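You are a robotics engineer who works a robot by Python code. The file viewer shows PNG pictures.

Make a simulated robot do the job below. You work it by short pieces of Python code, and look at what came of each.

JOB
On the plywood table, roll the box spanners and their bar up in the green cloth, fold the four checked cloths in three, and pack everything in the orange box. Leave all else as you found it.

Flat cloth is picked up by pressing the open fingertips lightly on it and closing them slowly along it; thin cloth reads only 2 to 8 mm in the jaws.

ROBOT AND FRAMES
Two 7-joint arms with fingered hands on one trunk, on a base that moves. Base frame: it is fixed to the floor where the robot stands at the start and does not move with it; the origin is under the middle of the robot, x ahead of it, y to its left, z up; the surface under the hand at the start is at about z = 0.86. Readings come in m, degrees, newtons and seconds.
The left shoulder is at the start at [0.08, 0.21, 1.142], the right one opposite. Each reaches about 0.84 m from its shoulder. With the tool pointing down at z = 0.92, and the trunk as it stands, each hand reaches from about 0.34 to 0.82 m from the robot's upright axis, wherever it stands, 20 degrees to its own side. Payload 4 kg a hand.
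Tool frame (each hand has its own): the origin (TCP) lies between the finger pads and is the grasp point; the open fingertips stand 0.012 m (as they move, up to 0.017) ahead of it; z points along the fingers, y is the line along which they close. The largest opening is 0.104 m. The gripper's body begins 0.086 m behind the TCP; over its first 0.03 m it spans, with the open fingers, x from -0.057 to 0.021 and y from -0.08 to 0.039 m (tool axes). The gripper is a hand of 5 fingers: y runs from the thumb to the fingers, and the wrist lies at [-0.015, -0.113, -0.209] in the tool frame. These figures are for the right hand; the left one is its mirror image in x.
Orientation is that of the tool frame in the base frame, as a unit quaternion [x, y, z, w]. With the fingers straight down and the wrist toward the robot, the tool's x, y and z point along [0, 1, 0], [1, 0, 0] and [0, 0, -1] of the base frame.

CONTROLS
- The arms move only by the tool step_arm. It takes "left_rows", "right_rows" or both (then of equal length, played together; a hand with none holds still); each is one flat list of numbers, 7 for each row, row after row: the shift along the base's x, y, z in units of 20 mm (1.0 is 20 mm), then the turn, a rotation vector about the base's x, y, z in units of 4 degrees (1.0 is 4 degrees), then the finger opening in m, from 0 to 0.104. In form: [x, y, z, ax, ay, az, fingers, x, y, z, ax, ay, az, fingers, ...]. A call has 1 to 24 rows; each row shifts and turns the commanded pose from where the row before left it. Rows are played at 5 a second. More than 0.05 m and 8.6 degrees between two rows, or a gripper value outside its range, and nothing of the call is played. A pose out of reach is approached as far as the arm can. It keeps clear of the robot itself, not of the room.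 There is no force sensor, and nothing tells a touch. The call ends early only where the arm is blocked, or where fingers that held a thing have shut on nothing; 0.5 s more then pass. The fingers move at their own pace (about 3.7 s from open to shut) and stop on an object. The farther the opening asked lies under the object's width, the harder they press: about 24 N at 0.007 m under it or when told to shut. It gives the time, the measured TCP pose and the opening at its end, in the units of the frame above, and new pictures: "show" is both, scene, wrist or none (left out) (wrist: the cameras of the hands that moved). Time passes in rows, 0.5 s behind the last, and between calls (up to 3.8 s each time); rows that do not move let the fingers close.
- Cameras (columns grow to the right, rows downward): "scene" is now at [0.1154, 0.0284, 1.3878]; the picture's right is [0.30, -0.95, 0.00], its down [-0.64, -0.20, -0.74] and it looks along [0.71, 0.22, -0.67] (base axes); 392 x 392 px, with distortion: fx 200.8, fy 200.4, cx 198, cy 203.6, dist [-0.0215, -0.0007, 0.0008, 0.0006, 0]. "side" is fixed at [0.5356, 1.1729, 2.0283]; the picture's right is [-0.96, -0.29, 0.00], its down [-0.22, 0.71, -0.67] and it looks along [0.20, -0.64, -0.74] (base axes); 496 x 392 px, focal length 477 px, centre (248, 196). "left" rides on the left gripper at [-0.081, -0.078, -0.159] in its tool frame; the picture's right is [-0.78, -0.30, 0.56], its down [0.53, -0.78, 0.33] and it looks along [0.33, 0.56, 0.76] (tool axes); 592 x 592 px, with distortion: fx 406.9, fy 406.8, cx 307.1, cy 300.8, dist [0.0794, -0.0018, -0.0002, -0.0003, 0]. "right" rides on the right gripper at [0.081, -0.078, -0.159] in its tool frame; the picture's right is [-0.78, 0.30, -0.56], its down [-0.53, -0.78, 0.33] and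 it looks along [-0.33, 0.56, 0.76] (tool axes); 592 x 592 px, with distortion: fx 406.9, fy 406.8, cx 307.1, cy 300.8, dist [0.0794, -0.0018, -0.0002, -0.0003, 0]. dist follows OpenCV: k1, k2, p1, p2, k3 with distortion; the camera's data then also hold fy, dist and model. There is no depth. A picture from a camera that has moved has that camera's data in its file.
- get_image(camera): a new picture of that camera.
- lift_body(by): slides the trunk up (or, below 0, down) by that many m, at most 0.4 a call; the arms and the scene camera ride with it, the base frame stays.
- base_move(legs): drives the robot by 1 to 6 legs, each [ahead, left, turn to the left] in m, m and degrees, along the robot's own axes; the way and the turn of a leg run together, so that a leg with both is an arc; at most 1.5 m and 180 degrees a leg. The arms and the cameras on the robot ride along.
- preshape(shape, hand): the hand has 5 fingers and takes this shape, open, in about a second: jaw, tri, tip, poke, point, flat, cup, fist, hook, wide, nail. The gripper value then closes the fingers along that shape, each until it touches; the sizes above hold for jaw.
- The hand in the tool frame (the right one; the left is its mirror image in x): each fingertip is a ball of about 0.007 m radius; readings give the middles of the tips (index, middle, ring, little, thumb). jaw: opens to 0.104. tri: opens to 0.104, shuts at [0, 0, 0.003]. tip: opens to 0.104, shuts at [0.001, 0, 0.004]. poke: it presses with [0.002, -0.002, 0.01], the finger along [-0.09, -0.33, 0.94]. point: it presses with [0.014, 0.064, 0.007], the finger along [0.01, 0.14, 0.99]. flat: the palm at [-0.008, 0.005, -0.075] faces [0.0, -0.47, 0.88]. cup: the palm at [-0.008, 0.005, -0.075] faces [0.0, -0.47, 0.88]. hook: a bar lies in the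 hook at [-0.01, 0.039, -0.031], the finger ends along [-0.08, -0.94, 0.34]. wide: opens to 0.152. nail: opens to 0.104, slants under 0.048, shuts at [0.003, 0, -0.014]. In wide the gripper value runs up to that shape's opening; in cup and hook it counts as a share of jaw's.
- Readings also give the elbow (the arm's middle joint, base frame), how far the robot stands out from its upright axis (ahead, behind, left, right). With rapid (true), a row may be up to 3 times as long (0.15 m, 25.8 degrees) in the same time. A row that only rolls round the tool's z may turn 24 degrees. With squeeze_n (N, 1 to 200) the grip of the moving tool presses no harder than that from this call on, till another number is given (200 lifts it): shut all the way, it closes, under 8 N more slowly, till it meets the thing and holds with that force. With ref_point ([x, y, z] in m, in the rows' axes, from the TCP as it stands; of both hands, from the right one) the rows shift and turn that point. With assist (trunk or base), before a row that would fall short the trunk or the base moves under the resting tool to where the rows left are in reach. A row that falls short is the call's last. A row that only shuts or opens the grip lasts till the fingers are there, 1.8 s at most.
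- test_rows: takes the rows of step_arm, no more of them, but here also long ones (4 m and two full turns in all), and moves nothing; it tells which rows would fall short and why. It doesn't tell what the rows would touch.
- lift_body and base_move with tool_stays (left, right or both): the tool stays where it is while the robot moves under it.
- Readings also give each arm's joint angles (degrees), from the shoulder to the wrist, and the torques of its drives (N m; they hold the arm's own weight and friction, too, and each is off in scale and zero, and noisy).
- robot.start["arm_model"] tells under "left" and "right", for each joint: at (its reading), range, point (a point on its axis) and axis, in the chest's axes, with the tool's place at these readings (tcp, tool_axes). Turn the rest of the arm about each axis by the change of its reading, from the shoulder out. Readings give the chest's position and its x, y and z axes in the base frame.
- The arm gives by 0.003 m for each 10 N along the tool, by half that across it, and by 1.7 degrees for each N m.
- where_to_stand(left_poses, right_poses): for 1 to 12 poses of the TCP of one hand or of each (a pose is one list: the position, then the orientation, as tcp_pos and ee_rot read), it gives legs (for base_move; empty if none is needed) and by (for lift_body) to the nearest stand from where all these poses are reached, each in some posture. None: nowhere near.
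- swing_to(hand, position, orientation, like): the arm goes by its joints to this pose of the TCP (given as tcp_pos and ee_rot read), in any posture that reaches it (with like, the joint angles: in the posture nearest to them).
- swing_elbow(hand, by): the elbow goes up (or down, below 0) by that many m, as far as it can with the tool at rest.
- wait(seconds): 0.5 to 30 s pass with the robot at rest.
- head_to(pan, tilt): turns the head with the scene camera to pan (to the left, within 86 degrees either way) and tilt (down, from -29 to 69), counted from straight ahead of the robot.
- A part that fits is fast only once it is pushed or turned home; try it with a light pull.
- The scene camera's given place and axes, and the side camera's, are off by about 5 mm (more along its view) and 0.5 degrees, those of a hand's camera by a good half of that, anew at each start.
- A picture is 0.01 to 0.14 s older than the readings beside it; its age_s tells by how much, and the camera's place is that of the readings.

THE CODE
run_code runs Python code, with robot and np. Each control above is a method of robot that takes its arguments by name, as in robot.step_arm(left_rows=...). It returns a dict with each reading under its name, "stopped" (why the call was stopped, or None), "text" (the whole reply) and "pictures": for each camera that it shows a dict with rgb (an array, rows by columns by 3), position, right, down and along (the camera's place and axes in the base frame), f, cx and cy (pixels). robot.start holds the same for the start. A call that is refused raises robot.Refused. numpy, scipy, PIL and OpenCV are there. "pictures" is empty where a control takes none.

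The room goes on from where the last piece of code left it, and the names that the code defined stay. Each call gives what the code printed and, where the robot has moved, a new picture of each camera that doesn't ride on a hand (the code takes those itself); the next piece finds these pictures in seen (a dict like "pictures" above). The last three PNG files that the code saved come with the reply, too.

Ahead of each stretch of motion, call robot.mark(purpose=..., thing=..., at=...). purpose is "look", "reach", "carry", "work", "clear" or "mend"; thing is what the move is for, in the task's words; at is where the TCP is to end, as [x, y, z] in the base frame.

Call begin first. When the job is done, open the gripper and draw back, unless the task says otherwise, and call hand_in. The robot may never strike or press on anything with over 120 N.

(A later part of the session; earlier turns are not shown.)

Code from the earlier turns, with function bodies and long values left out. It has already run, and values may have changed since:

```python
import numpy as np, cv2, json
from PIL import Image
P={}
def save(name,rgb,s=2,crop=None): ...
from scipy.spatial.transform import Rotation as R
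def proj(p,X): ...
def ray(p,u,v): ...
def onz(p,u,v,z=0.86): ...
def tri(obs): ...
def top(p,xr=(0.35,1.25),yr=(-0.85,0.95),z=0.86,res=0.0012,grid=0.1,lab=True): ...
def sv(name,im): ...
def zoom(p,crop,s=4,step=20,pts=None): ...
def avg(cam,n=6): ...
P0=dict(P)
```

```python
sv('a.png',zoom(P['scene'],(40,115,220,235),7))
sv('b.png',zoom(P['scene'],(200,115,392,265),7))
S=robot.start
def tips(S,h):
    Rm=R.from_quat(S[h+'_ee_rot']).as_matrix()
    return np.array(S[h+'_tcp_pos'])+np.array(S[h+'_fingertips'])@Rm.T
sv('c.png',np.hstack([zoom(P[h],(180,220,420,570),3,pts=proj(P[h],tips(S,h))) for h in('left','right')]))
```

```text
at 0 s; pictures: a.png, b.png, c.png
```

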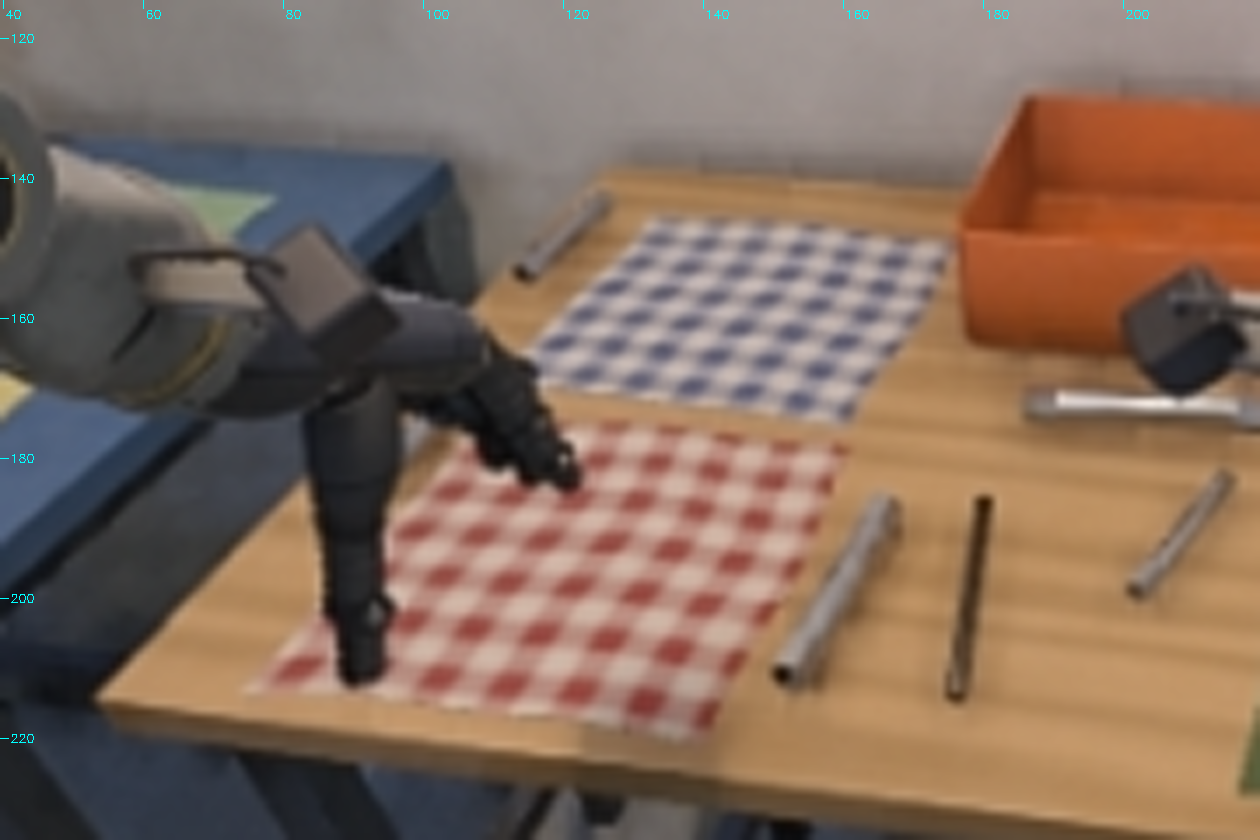

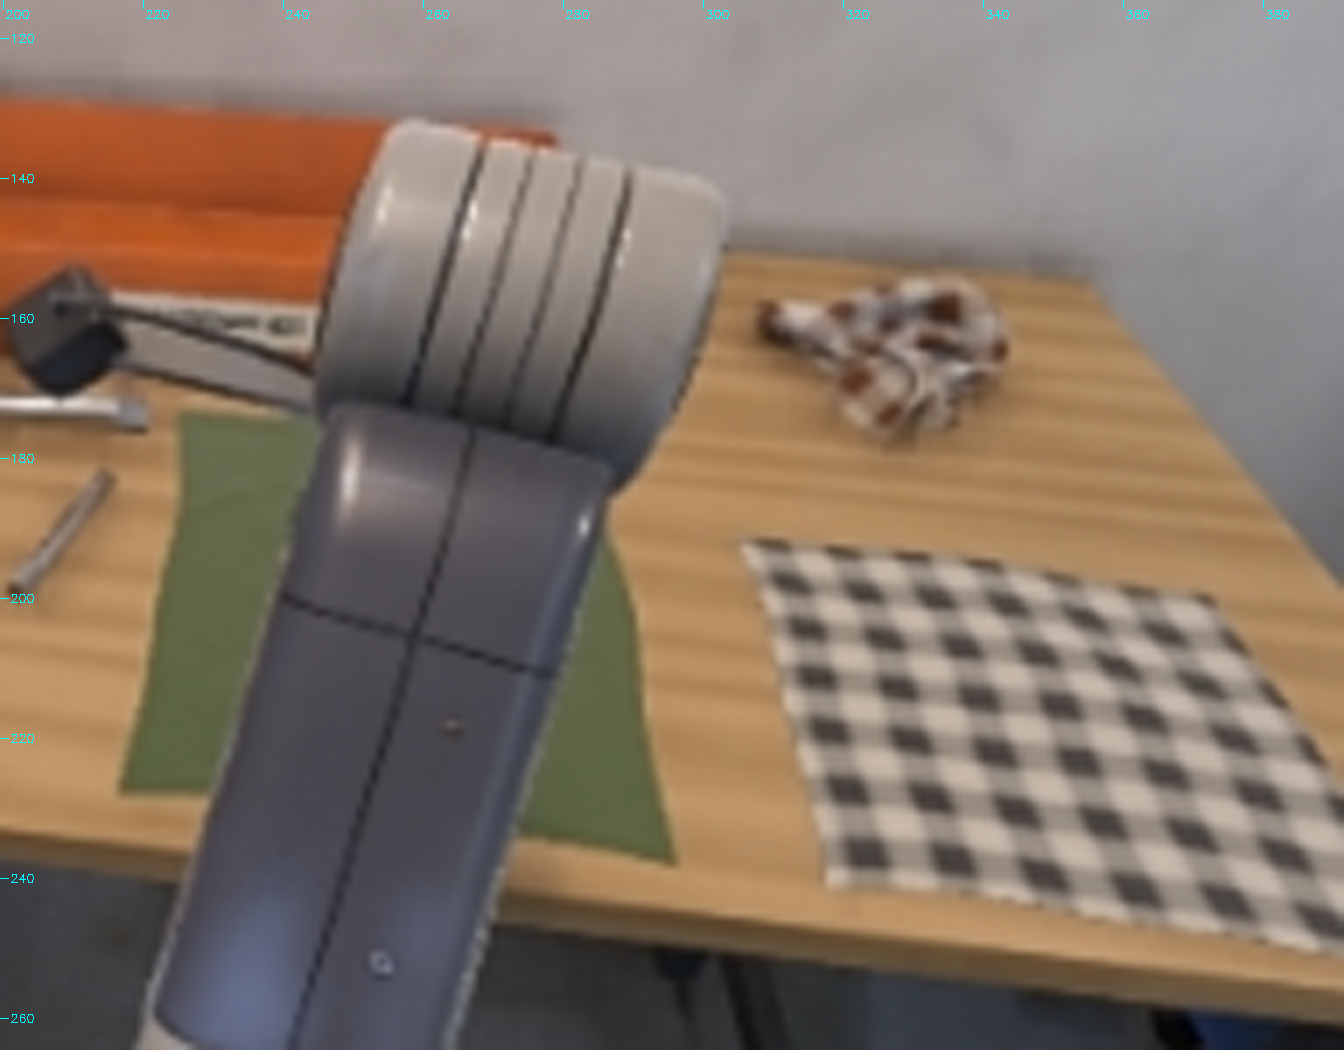

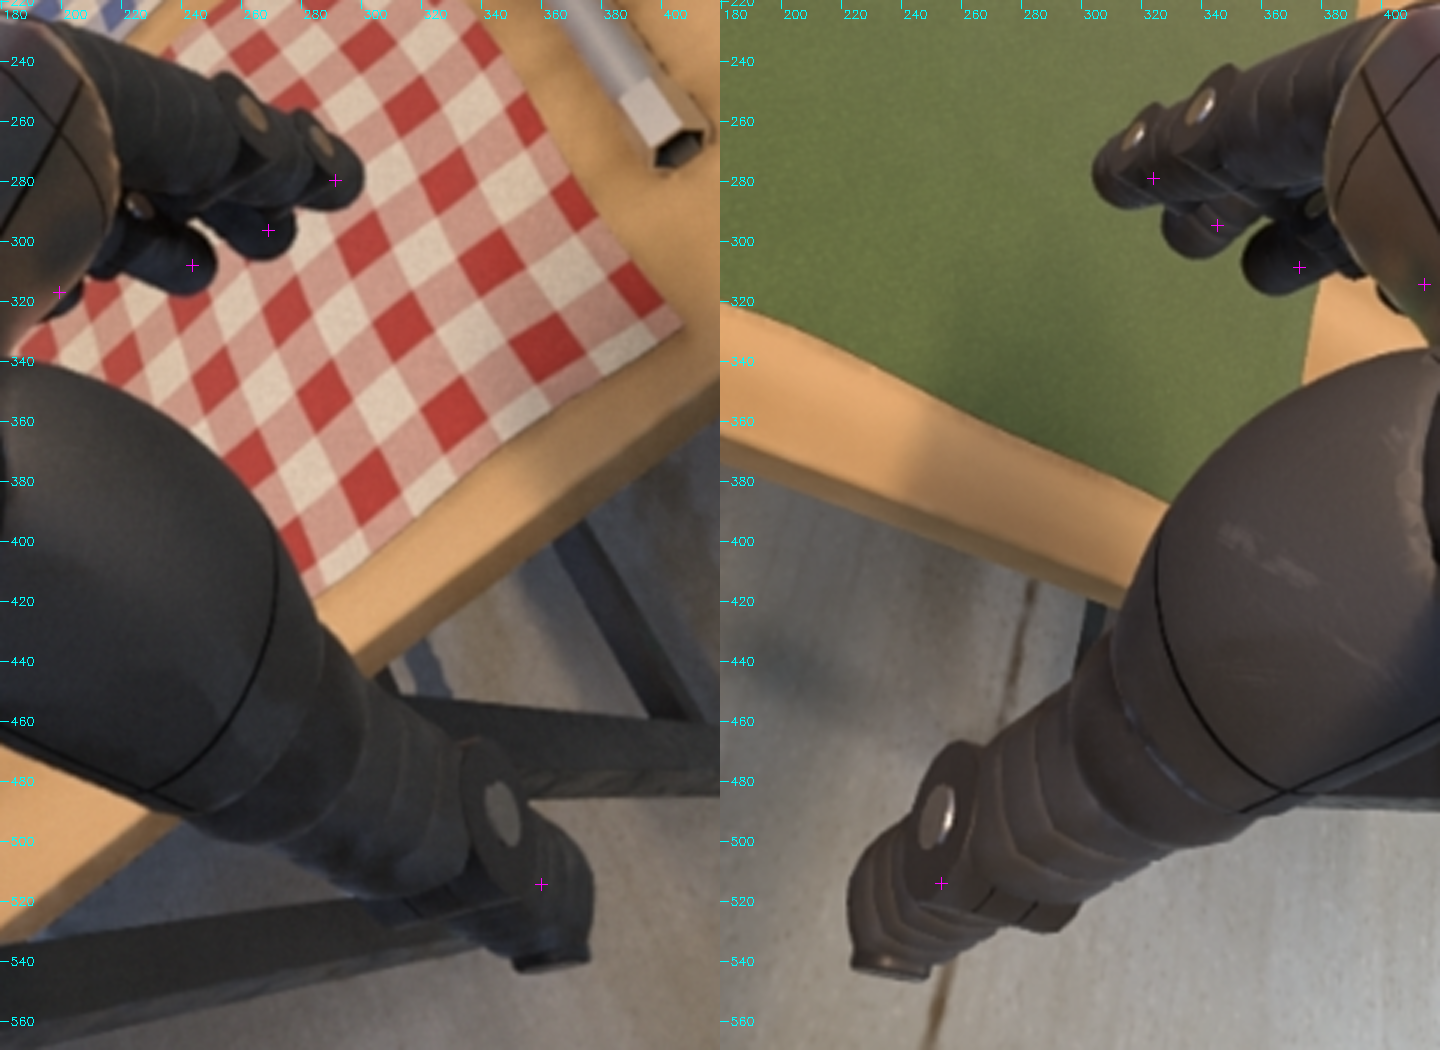

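```python
from scipy.optimize import least_squares
def Z(x0,y0,s): return lambda X,Y:(x0+X/s-0.5,y0+Y/s-0.5)
L=Z(200,0,3);Rr=Z(0,0,2.5);Sd=Z(70,50,4);S1=Z(40,115,7);S2=Z(200,115,7);T=Z(180,220,3)
feat={ # name:(dz or None, {cam:px})
'bFR':(0.001,dict(left=L(97,262),side=Sd(329,786),scene=S1(954,241))),
'bNR':(0.001,dict(left=L(257,529),side=Sd(670,844),scene=S1(850,423))),
'bFL':(0.001,dict(side=Sd(206,1099),scene=S1(645,215))),
'bNL':(0.001,dict(side=Sd(590,1173))),
'rFR':(0.001,dict(left=L(290,536),side=Sd(704,836),scene=S1(850,445))),
'rNR':(0.001,dict(left=L(624,988),side=Sd(1062,880),scene=S1(706,741))),
'rNL':(0.001,dict(side=Sd(1057,1226),scene=S1(243,693))),
'rFL':(0.001,dict(side=Sd(646,1164))),
'gFL':(0.001,dict(right=Rr(598,150),side=Sd(654,545),scene=S2(179,412))),
'gNL':(0.001,dict(right=Rr(282,753),side=Sd(1064,600),scene=S2(119,795))),
'gFR':(0.001,dict(right=Rr(994,458),side=Sd(705,341))),
'gNR':(0.001,dict(side=Sd(1077,385),scene=S2(678,865))),
'kFL':(0.001,dict(side=Sd(807,298),scene=S2(739,538))),
'kNL':(0.001,dict(side=Sd(1080,336),scene=S2(829,886))),
'kFR':(0.001,dict(side=Sd(849,142),scene=S2(1213,594))),
'kNR':(0.001,dict(side=Sd(1100,174))),
'tFL':(0,dict(side=Sd(37,1192),scene=S1(608,168))),
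'tNL':(0,dict(side=Sd(1074,1355),scene=S1(97,697))),
'tFR':(0,dict(side=Sd(503,68),scene=S2(1090,283))),
'tNR':(0,dict(side=Sd(1112,121))),
'sp':(0.007,dict(left=L(887,256),right=Rr(238,324),side=Sd(893,639),scene=S1(1137,590))),
'xFL':(None,dict(left=L(127,167),side=Sd(534,689),scene=S1(962,228))),
'xBL':(None,dict(side=Sd(222,652),scene=S1(1029,95))),
'xFR':(None,dict(right=Rr(1113,291),side=Sd(652,265))),
'xBR':(None,dict(right=Rr(1127,60),side=Sd(398,241),scene=S2(556,134))),
}
tl=tips(S,'left');tr=tips(S,'right')
fixed=[('left',tl[0],T(331,178),2),('left',tl[1],T(264,228),2),('left',tl[2],T(183,263),2),('left',tl[4],T(545,895),4),
('right',tr[0],T(405,175),2),('right',tr[1],T(475,226),2),('right',tr[2],T(556,262),2),('right',tr[4],T(177,897),4),
('scene',tl[4],S1(362,662),1),('scene',tl[0],S1(566,474),1),('side',tr[4],(1158/3-.5,452/3-.5),1.2),('side',tl[4],(1200/3-.5,742/3-.5),1.2),('side',tr[0],Sd(1110,381),1.2)]
cams=['left','right','side','scene']
def corr(p,c):
    q=dict(p); M=np.stack([p['right'],p['down'],p['along']],1)
    q['position']=p['position']+M@c[:3]; M2=M@R.from_rotvec(c[3:]).as_matrix()
    q['right'],q['down'],q['along']=M2.T; return q
names=list(feat)
X0=[]
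for n in names:
    dz,o=feat[n]; X0.append(onz(P0['side'],*o['side'],z=0.86+(0.09 if dz is None else dz)))
sig={'left':[.003,.003,.004,.005,.005,.005],'right':[.003,.003,.004,.005,.005,.005],'side':[.005,.005,.012,.009,.009,.009],'scene':[.005,.005,.012,.009,.009,.009]}
def res(v):
    C={c:corr(P0[c],v[6*i:6*i+6]) for i,c in enumerate(cams)}; zt=v[24]; X=v[25:].reshape(-1,3); r=[]
    for i,c in enumerate(cams): r+=list(v[6*i:6*i+6]/sig[c])
    r.append((zt-0.86)/0.01)
    for n,x in zip(names,X):
        dz,o=feat[n]
        if dz is not None: r.append((x[2]-zt-dz)/0.0005)
        for c,px in o.items(): r+=list((proj(C[c],x)-px)/(0.6 if dz is not None else 1.2))
    for c,x,px,s in fixed: r+=list((proj(C[c],x)-px)/s)
    return np.array(r)
so=least_squares(res,np.r_[np.zeros(24),0.86,np.ravel(X0)],x_scale=0.01)
v=so.x; print('cost',so.cost,len(so.fun),'zt',v[24],'+-',np.sqrt(np.linalg.inv(so.jac.T@so.jac)[24,24]))
CC={c:v[6*i:6*i+6] for i,c in enumerate(cams)}
for c in cams: print(c,np.round(CC[c][:3]*1000,1),np.round(np.degrees(CC[c][3:]),2))
F=dict(zip(names,v[25:].reshape(-1,3)))
for n in names: print(n,F[n].round(4))
print(np.round(so.fun[-26:],1))
```

```text
cost 13.421891312327123 184 zt 0.8588156203208326 +- 0.002206663006031165
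left [ 0.8 -0.4  2.4] [-0.19 -0.   -0.08]
right [ 4.5 -0.2  2.7] [-0.14  0.07  0.07]
side [ 0.   4.  -1.3] [-0.19 -0.08  0.26]
scene [-3.   0.3 -1. ] [-0.58 -0.03  0.47]
bFR [1.0615 0.4486 0.8598]
bNR [0.7988 0.4245 0.8596]
bFL [1.0319 0.7084 0.8599]
bNL [0.7717 0.6829 0.8598]
rFR [0.7791 0.4117 0.8599]
rNR [0.5182 0.3752 0.8598]
rNL [0.4779 0.6312 0.8598]
rFL [0.739  0.6667 0.8598]
gFL [0.904  0.1437 0.8599]
gNL [0.5637 0.1051 0.8598]
gFR [ 0.9388 -0.1185  0.8598]
gNR [ 0.5967 -0.1562  0.8598]
kFL [ 0.8639 -0.2046  0.8598]
kNL [ 0.6047 -0.2236  0.8598]
kFR [ 0.8878 -0.4631  0.8598]
kNR [ 0.6279 -0.4805  0.8598]
tFL [1.1074 0.7965 0.8588]
tNL [0.4538 0.7076 0.8588]
tFR [ 1.2822 -0.4926  0.8588]
tNR [ 0.6307 -0.5783  0.8588]
sp [0.6877 0.193  0.8659]
xFL [0.9149 0.3829 0.9499]
xBL [1.1477 0.4157 0.9486]
xFR [ 0.9827 -0.1025  0.9502]
xBR [ 1.2169 -0.0747  0.9467]
[-0.   0.1 -0.2 -0.   0.6  0.1 -0.7 -0.2  0.6  0.1 -0.3 -0.4  0.   0.5
  0.5 -0.3  0.2 -0.3  0.   0.3  0.1  0.7  0.3  0.3 -0.1  0.2]
at 0 s; pictures: none, as the robot has not moved
```

```python
ZT=0.859
A=np.radians(7.8); EU=np.array([np.cos(A),np.sin(A),0]); EV=np.array([-np.sin(A),np.cos(A),0]); EZ=np.array([0,0,1.])
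O=np.array([0.5423,0.0647,ZT]); MT=np.stack([EU,EV,EZ],1); RT=R.from_matrix(MT)
def W(u,v=None,h=None):
    t=np.asarray(u,float) if v is None else np.array([u,v,h],float)
    return O+t@MT.T
def Tb(X): return (np.asarray(X,float)-O)@MT
def cam(c,n=1):
    p=avg(c,n) if n>1 else robot.get_image(camera=c)['pictures'][c]
    return corr(p,CC[c])
def fix(p,c): return corr(p,CC[c])
def ttop(p,ur=(-0.05,0.7),vr=(-0.7,0.7),h=0.001,res=0.001,grid=0.05,pts=None,alpha=0.25):
    us=np.arange(ur[1],ur[0],-res); vs=np.arange(vr[1],vr[0],-res)
    V,U=np.meshgrid(vs,us)
    uv=proj(p,W(np.stack([U,V,np.full_like(U,h)],-1))).astype(np.float32)
    uv=np.nan_to_num(uv,nan=-10)
    im=cv2.remap(np.ascontiguousarray(p['rgb']),uv[...,0],uv[...,1],cv2.INTER_CUBIC)
    if grid:
        ov=im.copy()
        gu=np.arange(np.ceil(ur[0]/grid-1e-6)*grid,ur[1],grid); gv=np.arange(np.ceil(vr[0]/grid-1e-6)*grid,vr[1],grid)
        for g in gu: r=int(round((ur[1]-g)/res)); cv2.line(ov,(0,r),(im.shape[1],r),(0,255,255),1)
        for g in gv: c=int(round((vr[1]-g)/res)); cv2.line(ov,(c,0),(c,im.shape[0]),(0,255,255),1)
        im=cv2.addWeighted(ov,alpha,im,1-alpha,0)
        for g in gu: r=int(round((ur[1]-g)/res)); cv2.putText(im,'%.2f'%g,(2,r-2),0,0.4,(255,255,0),1,cv2.LINE_AA)
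        for g in gv: c=int(round((vr[1]-g)/res)); cv2.putText(im,'%.2f'%g,(c+2,12),0,0.4,(255,255,0),1,cv2.LINE_AA)
    if pts is not None:
        for q in pts: cv2.drawMarker(im,(int((vr[1]-q[1])/res),int((ur[1]-q[0])/res)),(255,0,255),cv2.MARKER_CROSS,12,1)
    return im
for n in names: print(n,Tb(F[n]).round(3))
PC={c:fix(P0[c],c) for c in cams}
sv('a.png',ttop(PC['side'],h=0.008))
sv('b.png',ttop(PC['left'],ur=(0,0.66),vr=(0,0.68),h=0.01,res=0.0006))
print('robot in table frame',Tb([0,0,ZT]))
```

```text
bFR [0.567 0.31  0.001]
bNR [0.303 0.322 0.001]
bFL [0.572 0.571 0.001]
bNL [0.311 0.581 0.001]
rFR [0.282 0.312 0.001]
rNR [0.018 0.311 0.001]
rNL [0.013 0.57  0.001]
rFL [0.277 0.57  0.001]
gFL [0.369 0.029 0.001]
gNL [0.027 0.037 0.001]
gFR [ 0.368 -0.235  0.001]
gNR [ 0.024 -0.226  0.001]
kFL [ 0.282 -0.31   0.001]
kNL [ 0.023 -0.294  0.001]
kFR [ 0.271 -0.57   0.001]
kNR [ 0.011 -0.552  0.001]
tFL [ 0.659  0.648 -0.   ]
tNL [-0.     0.649 -0.   ]
tFR [ 0.657 -0.653 -0.   ]
tNR [ 0.    -0.649 -0.   ]
sp [0.161 0.107 0.007]
xFL [0.412 0.265 0.091]
xBL [0.647 0.266 0.09 ]
xFR [ 0.414 -0.225  0.091]
xBR [ 0.649 -0.23   0.088]
robot in table frame [-0.54606335  0.00949717  0.        ]
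at 0 s; pictures: a.png, b.png
```

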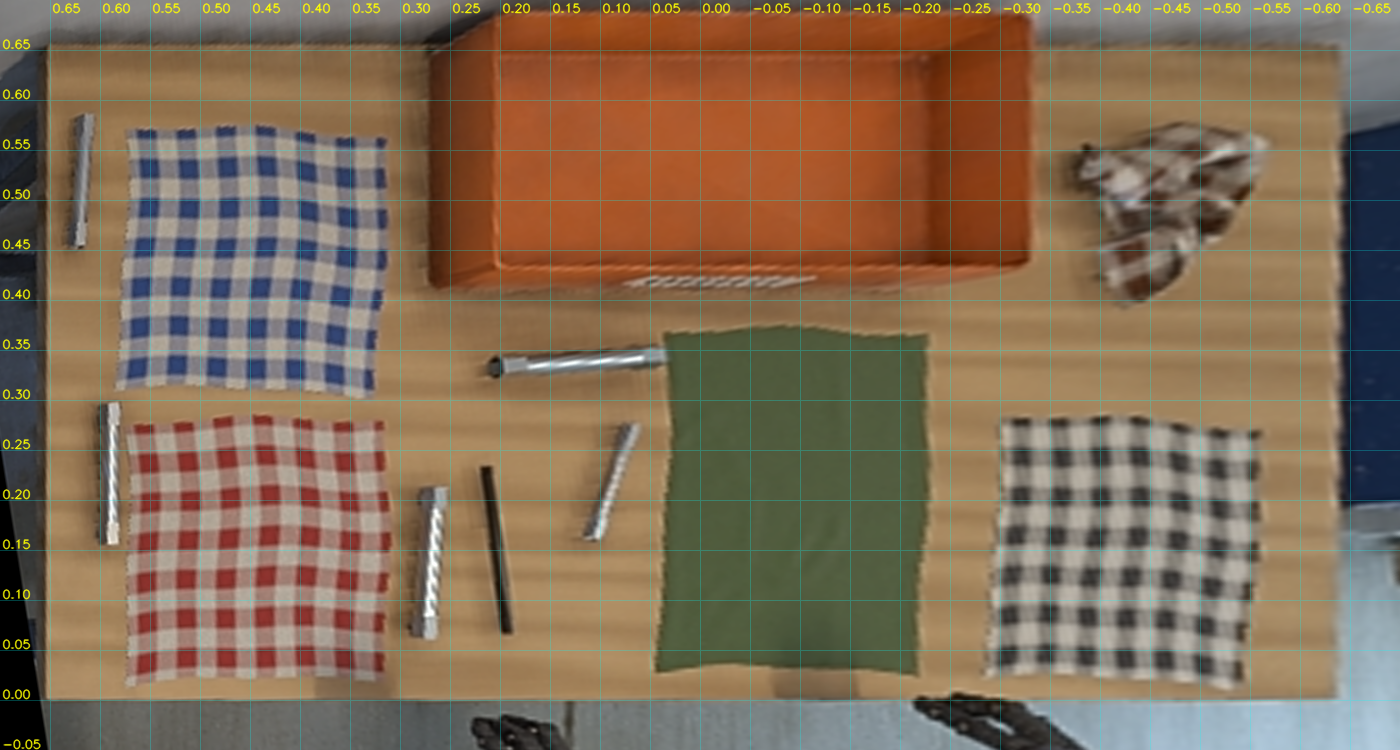

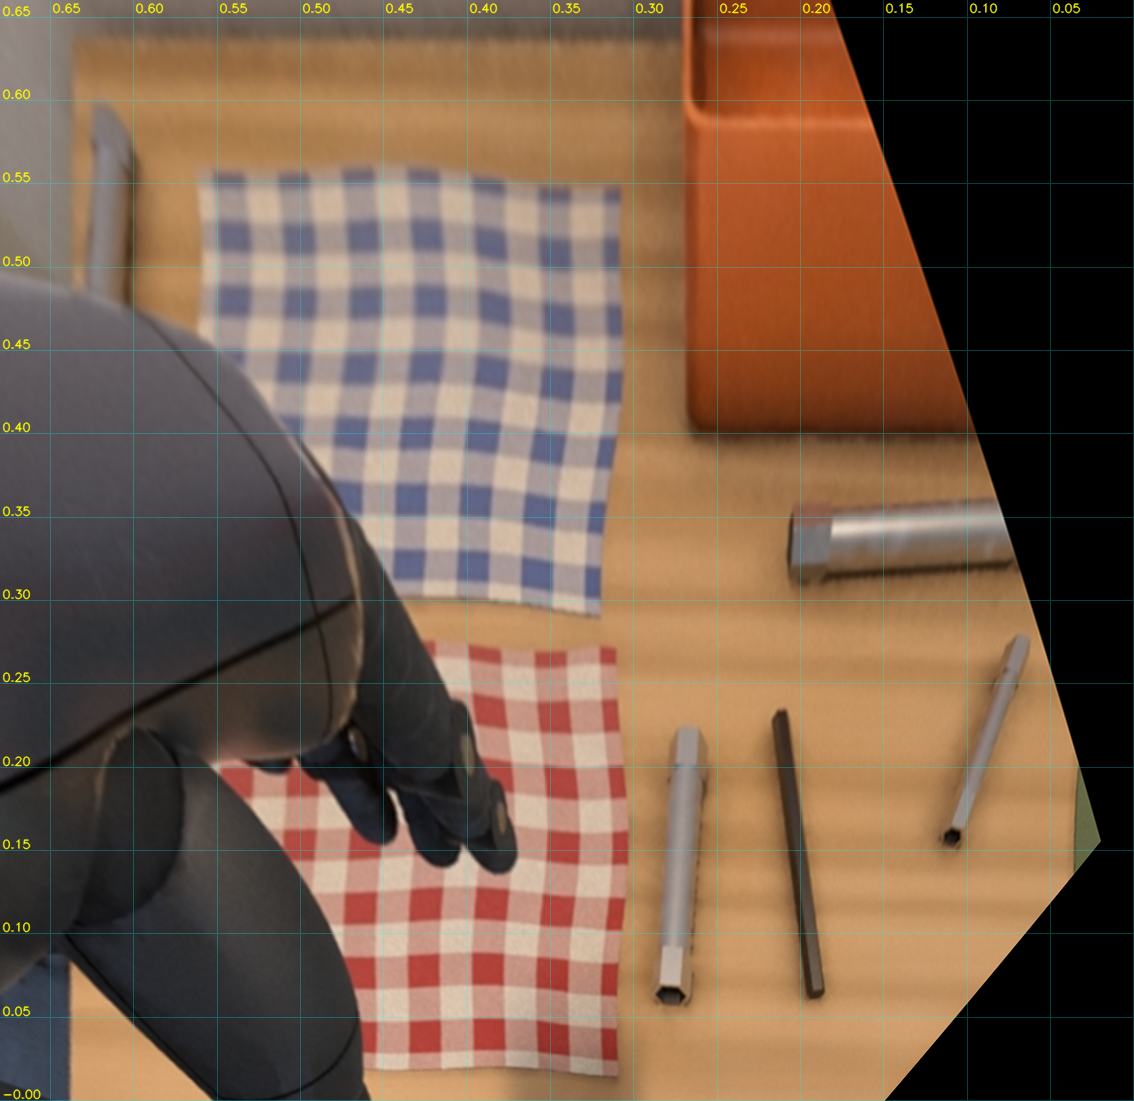

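```python
AM=robot.start['arm_model']
def rotm(a,t):
    x,y,z=a; c,s=np.cos(t),np.sin(t); C=1-c
    return np.array([[c+x*x*C,x*y*C-z*s,x*z*C+y*s],[y*x*C+z*s,c+y*y*C,y*z*C-x*s],[z*x*C-y*s,z*y*C+x*s,c+z*z*C]])
MD={}
for h in('left','right'):
    m=AM[h]; ax=np.array(m['axis']); ax/=np.linalg.norm(ax,axis=1)[:,None]
    MD[h]=dict(at=np.array(m['at']),rng=np.array(m['range']),pt=np.array(m['point']),ax=ax,tcp=np.array(m['tcp']),Rt=R.from_matrix(np.array(m['tool_axes']).T).as_matrix())
def fk(h,q):
    m=MD[h]; Rm=np.eye(3); t=np.zeros(3); pts=[];axs=[]
    for i in range(7):
        pts.append(Rm@m['pt'][i]+t); axs.append(Rm@m['ax'][i])
        Ri=rotm(m['ax'][i],np.radians(q[i]-m['at'][i])); t=t+Rm@(m['pt'][i]-Ri@m['pt'][i]); Rm=Rm@Ri
    return Rm@m['tcp']+t,Rm@m['Rt'],np.array(pts),np.array(axs)
def ik(h,p,Rm,q0,it=60,qn=None,w=0.1):
    m=MD[h]; q=np.array(q0,float)
    for k in range(it):
        x,Rc,pts,axs=fk(h,q)
        e=np.r_[p-x,0.3*R.from_matrix(Rm@Rc.T).as_rotvec()]
        J=np.vstack([np.cross(axs,x-pts).T,0.3*axs.T])
        Ji=J.T@np.linalg.inv(J@J.T+1e-4*np.eye(6))
        dq=Ji@e
        if qn is not None and k<it-10: dq+=(np.eye(7)-Ji@J)@(w*np.radians(qn-q))
        n=np.abs(dq).max()
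        if n>0.3: dq*=0.3/n
        q=np.clip(q+np.degrees(dq),m['rng'][:,0]+2,m['rng'][:,1]-2)
        if qn is None and np.linalg.norm(e)<1e-4: break
    x,Rc,pts,axs=fk(h,q)
    return q,np.linalg.norm(np.r_[p-x,0.3*R.from_matrix(Rm@Rc.T).as_rotvec()]),pts
R0=R.from_matrix(np.array([[0,1,0],[1,0,0],[0,0,-1.]]))
def ori_t(yaw=0,pitch=0,roll=0):
    # table frame. pitch>0: fingers point forward (wrist lower); roll about the closing axis
    return R.from_euler('z',yaw,degrees=True)*R.from_euler('y',-pitch,degrees=True)*R.from_euler('x',roll,degrees=True)*R0
QN={'left':np.array([55,60,-50,80,50,-60,0.]),'right':np.array([-55,60,50,80,-50,-60,0.])}
def reach(h,stand,p,o,q0=None):
    su,sv_,sy,lift=stand
    Rb=R.from_euler('z',sy,degrees=True).inv()
    pc=Rb.apply(np.array(p)-[su,sv_,1.142+lift-ZT]); 
    q,e,pts=ik(h,pc,(Rb*o).as_matrix(),QN[h] if q0 is None else q0,qn=QN[h])
    el=Rb.inv().apply(pts[3])+[su,sv_,1.142+lift-ZT]
    return q.round(),round(e,4),el.round(2)
for h in MD: print(fk(h,np.zeros(7))[2].round(3).tolist(),fk(h,np.zeros(7))[0].round(3))
for nm,px in dict(FL=(378,900),FR=(945,998),BL=(378,695),blueFR=(275,885),caster=(1160,912)).items():
    print(nm,Tb(onz(PC['scene'],px[0]/3-.5,px[1]/3-.5,0)).round(3))
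for px in [(60,642),(312,413)]: print('blue table',Tb(onz(PC['scene'],px[0]/3-.5,px[1]/3-.5,0.75)).round(3),Tb(onz(PC['scene'],px[0]/3-.5,px[1]/3-.5,0.86)).round(3))
for px in [(1297,777),(1192,828),(1162,965),(1260,1095),(1420,1135),(1412,885),(1410,1000)]: print('base',[onz(PC['side'],px[0]/3-.5,px[1]/3-.5,z)[:2].round(3) for z in (0.2,0.3)])
sv('a.png',ttop(PC['scene'],ur=(-0.7,0.8),vr=(-1.3,1.5),h=-ZT,res=0.002,grid=0.1))
```

```text
[[0.078, 0.208, 0.071], [0.078, 0.208, 0.001], [0.078, 0.208, -0.089], [0.058, 0.208, -0.299], [0.078, 0.209, -0.395], [0.079, 0.209, -0.599], [0.079, 0.209, -0.669]] [ 0.044  0.194 -0.835]
[[0.078, -0.212, 0.07], [0.078, -0.212, -0.0], [0.078, -0.212, -0.09], [0.058, -0.212, -0.3], [0.078, -0.211, -0.396], [0.079, -0.211, -0.6], [0.079, -0.211, -0.67]] [ 0.044 -0.196 -0.835]
FL [ 0.039  0.605 -0.859]
FR [ 0.033 -0.607 -0.859]
BL [ 0.603  0.856 -0.859]
blueFR [ 0.031  0.855 -0.859]
caster [ 0.28  -1.13  -0.859]
blue table [ 0.066  0.937 -0.109] [-0.02   0.779  0.001]
blue table [ 0.878  0.959 -0.109] [0.653 0.798 0.001]
base [array([ 0.094, -0.266]), array([ 0.118, -0.187])]
base [array([ 0.24 , -0.127]), array([ 0.256, -0.055])]
base [array([0.26 , 0.111]), array([0.275, 0.17 ])]
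base [array([0.119, 0.261]), array([0.142, 0.312])]
base [array([-0.08 ,  0.256]), array([-0.046,  0.307])]
base [array([-0.073, -0.119]), array([-0.04 , -0.049])]
base [array([-0.069,  0.067]), array([-0.036,  0.128])]
at 0 s; pictures: a.png
```

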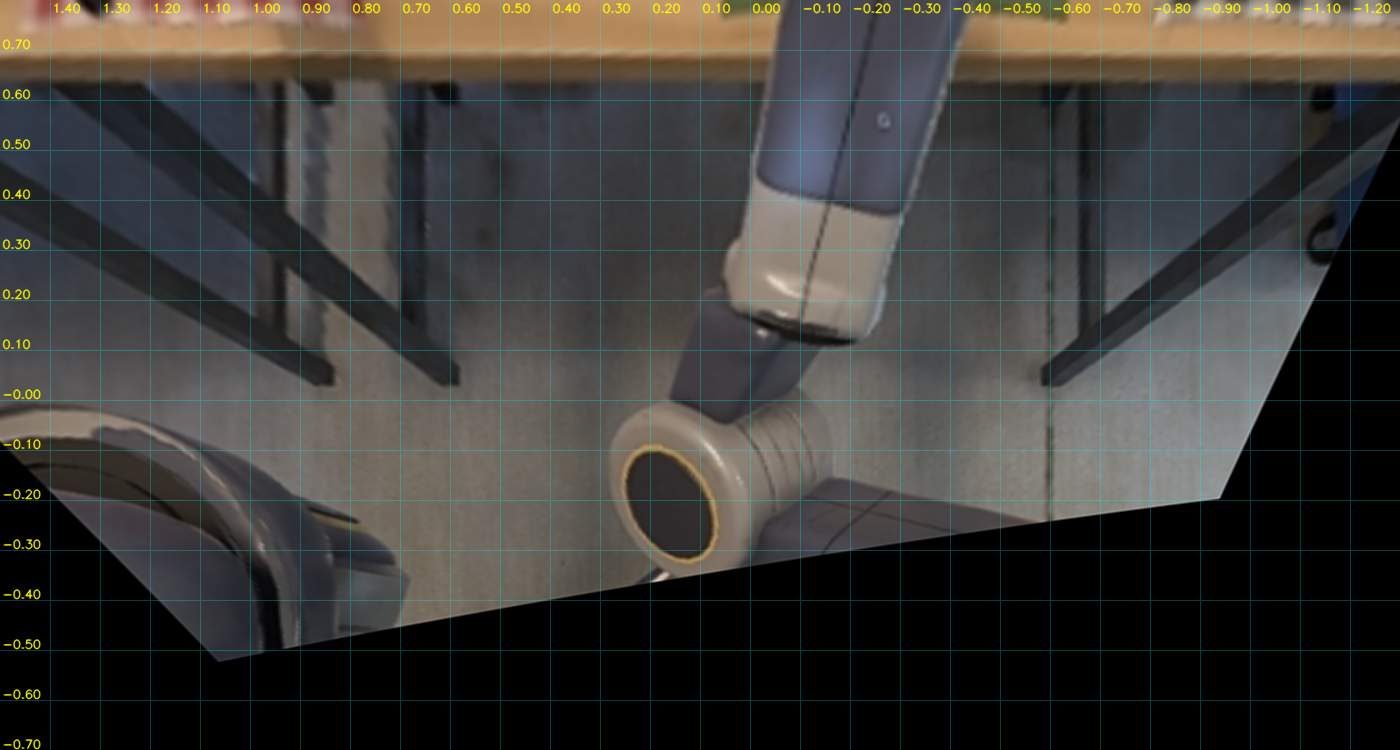

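```python
tools={'A':((0.3375,0.128),3.5,0.024),'B':((0.218,0.0885),71,0.013),'bar':((0.1495,0.2025),96.5,0.010),'C':((0.138,0.272),86,0.022),'D':((0.2265,0.5955),90,0.02),'E':((0.519,0.6215),87,0.017)}
for st in [(-0.25,0.24,-30,0.05),(-0.25,0.2,-25,0.05),(-0.27,0.22,-30,0.08)]:
    print(st)
    for n,h,yaw,roll in [('A','right',3.5,0),('A','left',3.5,0),('B','right',71,0),('bar','right',96.5,0),('bar','left',-83.5,0),('C','left',-94,0),('C','right',86,0),('D','left',90,0),('D','left',-90,0),('E','left',87,0),('E','left',87,-10),('E','left',-93,0),('E','left',-93,10)]:
        o=ori_t(yaw,0,roll)
        print(n,h,yaw,roll,o.apply([0,0,1]).round(2),*reach(h,st,[*tools[n][0],0.013],o))
    for h in('left','right'): print('place',h,*reach(h,st,[0.17,-0.097,0.02],ori_t(0)))
```

```text
(-0.25, 0.24, -30, 0.05)
A right 3.5 0 [ 0.  0. -1.] [-59.  62.  52.  47. -37. -59. -12.] 0.0 [-0.07  0.16  0.18]
A left 3.5 0 [ 0.  0. -1.] [ 30.  45. -62.  88.   6. -93.  64.] 0.0 [0.13 0.4  0.12]
B right 71 0 [ 0.  0. -1.] [ -49.   56.   53.   60.   -5. -101.  -89.] 0.0 [-0.06  0.11  0.16]
bar right 96.5 0 [ 0.  0. -1.] [ -63.   52.   47.   65.    1. -110.  -95.] 0.0 [-0.1   0.15  0.14]
bar left -83.5 0 [ 0.  0. -1.] [  85.   52. -100.  120.   65.  -66.  -20.] 0.0 [0.04 0.59 0.15]
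C left -94 0 [ 0.  0. -1.] [ 101.   54. -101.  120.   80.  -73.  -46.] 0.0 [-0.02  0.62  0.16]
C right 86 0 [ 0.  0. -1.] [ -73.   49.   47.   70.    3. -101.  -79.] 0.0 [-0.14  0.18  0.13]
D left 90 0 [ 0.  0. -1.] [  81.   20.  -38.  106.  -25. -111.   65.] 0.0 [-0.03  0.46  0.05]
D left -90 0 [ 0.  0. -1.] [ 104.   53.  -55.   69.   79. -113. -101.] 0.0016 [-0.03  0.61  0.14]
E left 87 0 [ 0.  0. -1.] [ 42.  79. -67.   4.  29. -72.  84.] 0.0359 [0.2  0.46 0.27]
E left 87 -10 [ 0.17 -0.01 -0.98] [ 56.  69. -56.  30.  14. -77.  94.] 0.0 [0.16 0.52 0.22]
E left -93 0 [ 0.  0. -1.] [  41.  102.  -42.    4.   70.  -92. -147.] 0.4524 [0.21 0.45 0.38]
E left -93 10 [ 0.17 -0.01 -0.98] [  48.   99.  -37.    4.   72.  -88. -149.] 0.3772 [0.2  0.48 0.36]
place left [ -16.   61.  -62.   62.   14. -101.   92.] 0.0 [0.11 0.21 0.18]
place right [-50.  42.  60.  93. -12. -86. -44.] 0.0 [-0.11  0.1   0.1 ]
(-0.25, 0.2, -25, 0.05)
A right 3.5 0 [ 0.  0. -1.] [-60.  60.  52.  51. -39. -60.  -8.] 0.0 [-0.07  0.14  0.18]
A left 3.5 0 [ 0.  0. -1.] [ 30.  44. -62.  89.   7. -92.  61.] 0.0 [0.11 0.39 0.11]
B right 71 0 [ 0.  0. -1.] [ -52.   53.   52.   67.   -2. -101.  -84.] 0.0 [-0.07  0.09  0.14]
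bar right 96.5 0 [ 0.  0. -1.] [ -65.   50.   48.   68.    2. -108.  -90.] 0.0 [-0.11  0.13  0.13]
bar left -83.5 0 [ 0.  0. -1.] [ 85.  52. -98. 119.  69. -68. -27.] 0.0 [0.01 0.57 0.15]
C left -94 0 [ 0.  0. -1.] [100.  51. -96. 117.  81. -80. -53.] 0.0 [-0.05  0.59  0.15]
C right 86 0 [ 0.  0. -1.] [-75.  49.  47.  71.   2. -98. -74.] 0.0 [-0.14  0.15  0.13]
D left 90 0 [ 0.  0. -1.] [  80.   25.  -41.  102.  -21. -109.   65.] 0.0 [-0.04  0.46  0.06]
D left -90 0 [ 0.  0. -1.] [  96.   56.  -53.   60.   78. -113. -106.] 0.0015 [-0.03  0.59  0.16]
E left 87 0 [ 0.  0. -1.] [ 37.  81. -66.   4.  29. -70.  81.] 0.082 [0.19 0.43 0.28]
E left 87 -10 [ 0.17 -0.01 -0.98] [ 48.  74. -61.  17.  21. -70.  91.] 0.0 [0.16 0.49 0.24]
E left -93 0 [ 0.  0. -1.] [  35.  104.  -43.    4.   70.  -92. -151.] 0.5024 [0.2  0.42 0.39]
E left -93 10 [ 0.17 -0.01 -0.98] [  42.  101.  -38.    4.   72.  -88. -154.] 0.4335 [0.19 0.45 0.38]
place left [ -16.   58.  -63.   68.   12. -102.   90.] 0.0 [0.11 0.21 0.17]
place right [-55.  37.  62. 101. -12. -87. -38.] 0.0 [-0.13  0.08  0.09]
(-0.27, 0.22, -30, 0.08)
A right 3.5 0 [ 0.  0. -1.] [-55.  64.  52.  34. -42. -50.  -5.] 0.0 [-0.07  0.12  0.22]
A left 3.5 0 [ 0.  0. -1.] [ 34.  42. -62.  84.   5. -86.  61.] 0.0 [0.09 0.39 0.13]
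B right 71 0 [ 0.  0. -1.] [-49.  58.  55.  51.  -7. -93. -90.] 0.0 [-0.08  0.09  0.19]
bar right 96.5 0 [ 0.  0. -1.] [ -63.   55.   51.   55.   -2. -102.  -97.] 0.0 [-0.12  0.14  0.18]
bar left -83.5 0 [ 0.  0. -1.] [  90.   52. -103.  114.   67.  -62.  -29.] 0.0 [0.01 0.58 0.18]
C left -94 0 [ 0.  0. -1.] [ 104.   51. -102.  113.   80.  -73.  -55.] 0.0 [-0.05  0.59  0.18]
C right 86 0 [ 0.  0. -1.] [-73.  52.  50.  59.  -0. -93. -81.] 0.0 [-0.15  0.16  0.17]
D left 90 0 [ 0.  0. -1.] [  82.   21.  -38.   98.  -23. -104.   67.] 0.0 [-0.05  0.44  0.08]
D left -90 0 [ 0.  0. -1.] [  99.   54.  -52.   57.   75. -111. -109.] 0.0 [-0.03  0.59  0.18]
E left 87 0 [ 0.  0. -1.] [ 39.  79. -65.   4.  29. -66.  83.] 0.1259 [0.19 0.42 0.3 ]
E left 87 -10 [ 0.17 -0.01 -0.98] [ 46.  75. -67.   4.  28. -61.  91.] 0.0093 [0.17 0.46 0.28]
E left -93 0 [ 0.  0. -1.] [  39.  102.  -42.    4.   70.  -90. -152.] 0.5152 [0.19 0.42 0.41]
E left -93 10 [ 0.17 -0.01 -0.98] [  46.   99.  -38.    4.   73.  -86. -155.] 0.4488 [0.18 0.46 0.4 ]
place left [-11.  56. -63.  64.  11. -97.  91.] 0.0 [0.1  0.21 0.19]
place right [-53.  39.  60.  88. -11. -79. -40.] 0.0 [-0.15  0.08  0.13]
at 0 s; pictures: none, as the robot has not moved
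```

```python
def swivels(h,stand,p,o):
    su,sv_,sy,lift=stand
    Rb=R.from_euler('z',sy,degrees=True).inv(); c=np.array([su,sv_,1.142+lift-ZT])
    pc=Rb.apply(np.array(p)-c); Rm=(Rb*o).as_matrix(); out=[]
    s=1 if h=='left' else -1
    for q3 in (-100,-80,-60,-40):
        qn=np.array([s*55,60,s*q3,80,s*40,-70,0.]); 
        q,e,pts=ik(h,pc,Rm,qn,qn=qn,it=40,w=0.2)
        if e<0.002: out.append((q.round(),(Rb.inv().apply(pts[3])+c).round(2)))
    return out
for st in [(-0.22,0.2,-18,0.08),(-0.2,0.22,-15,0.1)]:
    print(st)
    for n,h,yaw,roll in [('A','right',3.5,0),('B','right',71,0),('bar','right',96.5,0),('C','left',-94,0),('C','right',86,0),('D','left',90,0),('D','left',-90,0),('E','left',87,-10)]:
        o=ori_t(yaw,0,roll)
        print(n,h,yaw,[(q.astype(int).tolist(),e.tolist()) for q,e in swivels(h,st,[*tools[n][0],0.013],o)][::2])
    for h in('left','right'): print('place',h,[(q.astype(int).tolist(),e.tolist()) for q,e in swivels(h,st,[0.17,-0.097,0.02],ori_t(0))][::2])
def q_w(o): return (RT*o).as_quat().tolist()
lp=[list(W(*tools['E'][0],0.013))+q_w(ori_t(87,0,-10)),list(W(*tools['D'][0],0.013))+q_w(ori_t(90)),list(W(0.17,-0.097,0.02))+q_w(ori_t(0))]
rp=[list(W(*tools['A'][0],0.013))+q_w(ori_t(3.5)),list(W(*tools['bar'][0],0.013))+q_w(ori_t(96)),list(W(0.17,-0.097,0.02))+q_w(ori_t(0))]
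print(robot.where_to_stand(left_poses=lp,right_poses=rp)['text'])
```

```text
(-0.22, 0.2, -18, 0.08)
A right 3.5 [([-69, 61, 76, 67, -46, -55, -20], [-0.06, 0.19, 0.21]), ([-64, 50, 57, 67, -35, -62, -10], [-0.07, 0.15, 0.16])]
B right 71 [([-59, 50, 72, 81, -11, -103, -94], [-0.05, 0.14, 0.17]), ([-53, 41, 55, 81, 4, -104, -84], [-0.06, 0.1, 0.13])]
bar right 96.5 [([-74, 48, 68, 81, -7, -109, -99], [-0.11, 0.17, 0.16]), ([-67, 39, 50, 81, 9, -109, -88], [-0.1, 0.12, 0.12])]
C left -94 [([91, 55, -107, 117, 80, -67, -51], [-0.03, 0.62, 0.2]), ([93, 50, -105, 117, 77, -73, -52], [-0.04, 0.6, 0.17])]
C right 86 [([-86, 49, 70, 82, -8, -97, -83], [-0.15, 0.19, 0.16]), ([-77, 38, 49, 82, 7, -97, -71], [-0.14, 0.13, 0.12])]
D left 90 [([94, 32, -74, 103, -6, -110, 84], [-0.06, 0.53, 0.11]), ([79, 20, -49, 103, -22, -106, 70], [-0.05, 0.46, 0.08])]
D left -90 [([95, 58, -70, 64, 88, -104, -105], [-0.05, 0.62, 0.2]), ([91, 51, -55, 64, 76, -111, -106], [-0.03, 0.59, 0.17])]
E left 87 [([44, 73, -82, 23, 38, -69, 99], [0.17, 0.52, 0.28]), ([42, 69, -61, 23, 18, -71, 95], [0.16, 0.5, 0.25])]
place left [([-24, 64, -78, 62, 26, -95, 100], [0.13, 0.21, 0.23]), ([-27, 58, -64, 62, 13, -97, 93], [0.11, 0.21, 0.2])]
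place right [([-65, 38, 88, 110, -11, -84, -51], [-0.1, 0.12, 0.13]), ([-61, 24, 74, 110, -2, -86, -37], [-0.14, 0.07, 0.09])]
(-0.2, 0.22, -15, 0.1)
A right 3.5 [([-70, 55, 79, 76, -39, -56, -24], [-0.06, 0.21, 0.21]), ([-65, 44, 60, 76, -29, -63, -13], [-0.06, 0.16, 0.16])]
B right 71 [([-58, 44, 74, 87, -5, -105, -96], [-0.04, 0.15, 0.16]), ([-52, 34, 58, 87, 9, -105, -85], [-0.06, 0.1, 0.13])]
bar right 96.5 [([-76, 40, 71, 88, -1, -110, -99], [-0.1, 0.17, 0.15]), ([-67, 31, 52, 88, 14, -109, -88], [-0.1, 0.12, 0.12])]
C left -94 [([83, 56, -113, 116, 75, -60, -45], [0.01, 0.64, 0.22]), ([86, 51, -111, 116, 73, -64, -47], [-0.01, 0.63, 0.2])]
C right 86 [([-89, 41, 73, 90, -2, -98, -83], [-0.15, 0.18, 0.15]), ([-78, 29, 50, 90, 13, -96, -69], [-0.13, 0.12, 0.11])]
D left 90 [([94, 27, -80, 105, -11, -109, 86], [-0.06, 0.54, 0.12]), ([75, 13, -51, 105, -27, -104, 71], [-0.06, 0.46, 0.09])]
D left -90 [([96, 54, -74, 70, 88, -100, -102], [-0.05, 0.64, 0.21]), ([91, 47, -59, 70, 75, -109, -104], [-0.04, 0.61, 0.17])]
E left 87 [([42, 70, -81, 30, 33, -72, 104], [0.17, 0.55, 0.28]), ([40, 65, -59, 30, 13, -74, 99], [0.16, 0.53, 0.25])]
place left [([-34, 66, -79, 52, 28, -90, 102], [0.12, 0.21, 0.26]), ([-36, 60, -65, 52, 15, -92, 96], [0.1, 0.21, 0.22])]
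place right [([-65, 32, 95, 112, -3, -84, -54], [-0.09, 0.13, 0.13]), ([-65, 19, 87, 112, 4, -84, -41], [-0.13, 0.08, 0.1])]
legs: [[0.375, 0.225, 0.0], [0.0, 0.0, -15.0]]
by: 0.0
at 0 s; pictures: scene, side
```

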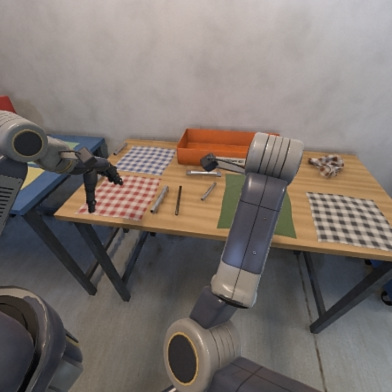

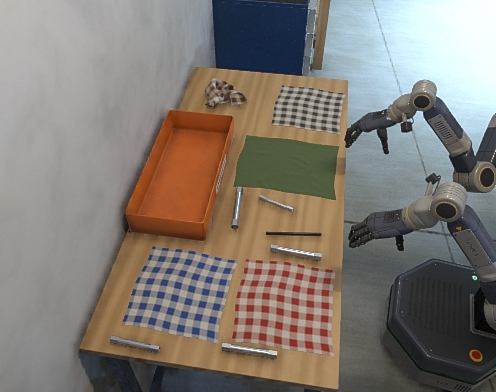

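```python
QN['right']=QN['left'].copy()
print(fk('right',AM['left']['at'])[0],fk('right',AM['left']['at'])[1].round(2))
def swivels(h,stand,p,o):
    su,sv_,sy,lift=stand
    Rb=R.from_euler('z',sy,degrees=True).inv(); c=np.array([su,sv_,1.142+lift-ZT])
    pc=Rb.apply(np.array(p)-c); Rm=(Rb*o).as_matrix(); out=[]
    for q3 in (-100,-60):
        qn=np.array([45,60,q3,80,40,-70,0.]); 
        q,e,pts=ik(h,pc,Rm,qn,qn=qn,it=40,w=0.2)
        if e<0.002: out.append((q.round().astype(int).tolist(),(Rb.inv().apply(pts[3])+c).round(2).tolist()))
    return out
for st in [(-0.23,0.2,-20,0.08)]:
    print(st)
    for n,h,yaw,roll in [('A','right',3.5,0),('A','left',3.5,0),('B','right',71,0),('bar','right',96.5,0),('C','left',-94,0),('C','right',86,0),('D','left',90,0),('D','left',-90,0),('E','left',87,-10),('E','left',87,-13)]:
        o=ori_t(yaw,0,roll)
        print(n,h,yaw,swivels(h,st,[*tools[n][0],0.013],o))
    for h in('left','right'): print('place',h,swivels(h,st,[0.17,-0.097,0.02],ori_t(0)))
```

```text
[ 0.43047768 -0.38872419 -0.09175092] [[ 0.  1.  0.]
 [ 1. -0. -0.]
 [-0.  0. -1.]]
(-0.23, 0.2, -20, 0.08)
A right 3.5 [([-4, 64, -79, 62, 35, -60, 49], [0.02, -0.12, 0.23]), ([-7, 56, -64, 62, 25, -64, 41], [0.01, -0.1, 0.19])]
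A left 3.5 [([28, 51, -78, 86, 15, -86, 73], [0.14, 0.42, 0.17]), ([24, 42, -64, 86, 4, -88, 63], [0.11, 0.4, 0.13])]
B right 71 [([19, 57, -77, 76, 79, -65, -44], [-0.05, -0.2, 0.19]), ([16, 49, -65, 76, 70, -72, -46], [-0.06, -0.17, 0.16])]
bar right 96.5 [([3, 56, -77, 77, 83, -69, -53], [-0.01, -0.14, 0.19]), ([1, 50, -67, 77, 75, -76, -54], [-0.03, -0.12, 0.16])]
C left -94 [([93, 56, -107, 116, 81, -67, -52], [-0.03, 0.62, 0.2]), ([95, 50, -104, 116, 78, -73, -53], [-0.04, 0.6, 0.18])]
C right 86 [([-5, 58, -80, 78, 75, -59, -31], [0.01, -0.11, 0.2]), ([-7, 51, -70, 78, 67, -66, -34], [-0.01, -0.09, 0.17])]
D left 90 [([94, 32, -71, 102, -7, -109, 82], [-0.06, 0.52, 0.1]), ([76, 19, -43, 102, -24, -105, 68], [-0.05, 0.45, 0.08])]
D left -90 [([96, 58, -68, 62, 87, -104, -106], [-0.04, 0.62, 0.2]), ([91, 51, -52, 62, 74, -112, -107], [-0.03, 0.59, 0.17])]
E left 87 [([44, 74, -83, 19, 40, -67, 98], [0.17, 0.51, 0.28]), ([43, 70, -61, 19, 19, -69, 94], [0.16, 0.5, 0.26])]
E left 87 [([48, 72, -81, 26, 35, -67, 102], [0.16, 0.52, 0.27]), ([46, 68, -58, 26, 15, -69, 97], [0.15, 0.5, 0.24])]
place left [([-21, 64, -77, 63, 24, -95, 99], [0.13, 0.21, 0.23]), ([-24, 57, -63, 63, 11, -98, 92], [0.1, 0.21, 0.19])]
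place right [([58, 46, -90, 106, 33, -68, 25], [-0.2, -0.24, 0.16]), ([56, 33, -78, 106, 26, -74, 13], [-0.21, -0.18, 0.11])]
at 0 s; pictures: none, as the robot has not moved
```

```python
from scipy.interpolate import PchipInterpolator
ST={'r':dict(robot.start)}
TIPLOG=[]
def upd(r):
    ST['r']={**ST['r'],**{k:v for k,v in r.items() if k not in('pictures',)}}
    for h in('left','right'):
        if h+'_fingertips' in r: TIPLOG.append((h,r[h+'_shape'],r[h+'_opening'],np.array(r[h+'_fingertips'])))
    return r
def ypr(o):
    e=(o*R0.inv()).as_euler('ZYX',degrees=True); return np.array([e[0],-e[1],e[2]])
def pose(h):
    r=ST['r']; return Tb(r[h+'_tcp_pos']),RT.inv()*R.from_quat(r[h+'_ee_rot'])
def stand():
    x,y,a=ST['r']['robot x, y, heading']; t=Tb([x,y,ZT]); return t[0],t[1],a-7.8,ST['r']['chest position'][2]-1.142
def status(hs=('left','right'),q=True):
    r=ST['r']
    for h in hs:
        p,o=pose(h); print(h,p.round(4),ypr(o).round(1),'open',r[h+'_opening'],'elb',Tb(r[h+'_elbow']).round(2),('q',r[h+'_joint angles'],'tq',r[h+'_joint torques']) if q else '')
    print('t',r['time_s'],'stand',np.round(stand(),3),'stopped',r['stopped'])
def drive(u,v,hd,**kw):
    su,sv_,sh,_=stand(); th=np.radians(hd-sh)
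    d=R.from_euler('z',-sh,degrees=True).apply([u-su,v-sv_,0])[:2]
    if abs(th)>1e-4:
        V=np.array([[np.sin(th),-(1-np.cos(th))],[1-np.cos(th),np.sin(th)]])/th; d=np.linalg.solve(V,d)
    return upd(robot.base_move(legs=[[float(d[0]),float(d[1]),float(np.degrees(th))]],**kw))
def mark(purpose,thing,p): robot.mark(purpose=purpose,thing=thing,at=[float(x) for x in W(np.array(p,float))])
mark('reach','box spanners',[0.3375,0.128,0.15])
r=upd(robot.lift_body(by=0.08)); status()
o=R.from_euler('z',23.5,degrees=True)*R0
r=upd(robot.swing_to(hand='right',position=[0.53,0.10,1.03],orientation=o.as_quat().tolist(),like=[-4,64,-79,62,35,-60,49])); print(r['text']); status()
```

```text
left [-0.0625  0.3365  0.2683] [-7.8 -0.2  0. ] open 0.1037 elb [-0.36  0.48  0.28] ('q', [79.5, 76.0, -49.6, 106.2, 73.6, -96.8, 14.6], 'tq', [-0.43, 11.6, 4.61, 0.79, -0.08, 0.82, 0.0])
right [-0.0425 -0.0397  0.2507] [-7.8 -0.2 -0.2] open 0.1037 elb [-0.36  0.03  0.25] ('q', [-65.0, 70.0, 43.2, 91.8, -59.2, -97.4, -5.3], 'tq', [-0.19, 12.65, -3.87, 2.59, 0.02, 0.87, -0.14])
t 1.6 stand [-0.544  0.01  -7.6    0.079] stopped None
time_s: 6.1
left_tcp_pos: [0.4349, 0.3889, 1.1281]
left_ee_rot: [0.707, 0.707, -0.001, -0.001]
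left_opening: 0.1037
left_shape: jaw
left_fingertips: [[-0.0062, 0.0582, 0.0027], [0.0112, 0.0593, 0.0041], [0.0272, 0.0601, 0.0004], [0.0431, 0.0567, -0.0192], [0.0008, -0.0586, 0.0024]]
left_joint angles: [79.5, 75.9, -49.6, 106.3, 73.6, -96.8, 14.6]
left_joint torques: [-0.04, 11.15, 4.25, 0.97, -0.18, 0.93, -0.06]
left_elbow: [0.117, 0.496, 1.136]
right_tcp_pos: [0.5301, 0.0993, 1.0298]
right_ee_rot: [0.547, 0.837, 0.001, -0.001]
right_opening: 0.1037
right_shape: jaw
right_fingertips: [[0.0052, 0.0586, 0.0032], [-0.011, 0.0589, 0.004], [-0.0284, 0.0589, -0.0003], [-0.043, 0.0572, -0.0187], [-0.0003, -0.0595, 0.0024]]
right_joint angles: [1.8, 74.8, -67.5, 81.5, 43.1, -83.6, 46.6]
right_joint torques: [-0.31, 13.27, 5.58, 2.23, -0.83, 0.66, -0.11]
right_elbow: [0.367, -0.237, 1.136]
trunk travel left (down, up): [-0.597, 0.243]
robot x, y, heading: [0.0018, 0.0003, 0.2]
stands out: [0.61, 0.27, 0.56, 0.3]
chest position: [0.0031, 0.0017, 1.2219]
chest axes: [[1.0, 0.0, -0.0025], [0.0, 1.0, -0.0014], [0.0025, 0.0014, 1.0]]
head pan, tilt: [17.3, 41.8]
left [-0.0624  0.3358  0.2691] [-7.8 -0.2  0. ] open 0.1037 elb [-0.36  0.49  0.28] ('q', [79.5, 75.9, -49.6, 106.3, 73.6, -96.8, 14.6], 'tq', [-0.04, 11.15, 4.25, 0.97, -0.18, 0.93, -0.06])
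right [-0.0074  0.0359  0.1708] [15.9  0.   0.2] open 0.1037 elb [-0.21 -0.28  0.28] ('q', [1.8, 74.8, -67.5, 81.5, 43.1, -83.6, 46.6], 'tq', [-0.31, 13.27, 5.58, 2.23, -0.83, 0.66, -0.11])
t 6.1 stand [-0.544  0.01  -7.6    0.08 ] stopped None
at 6 s; pictures: scene, side
```

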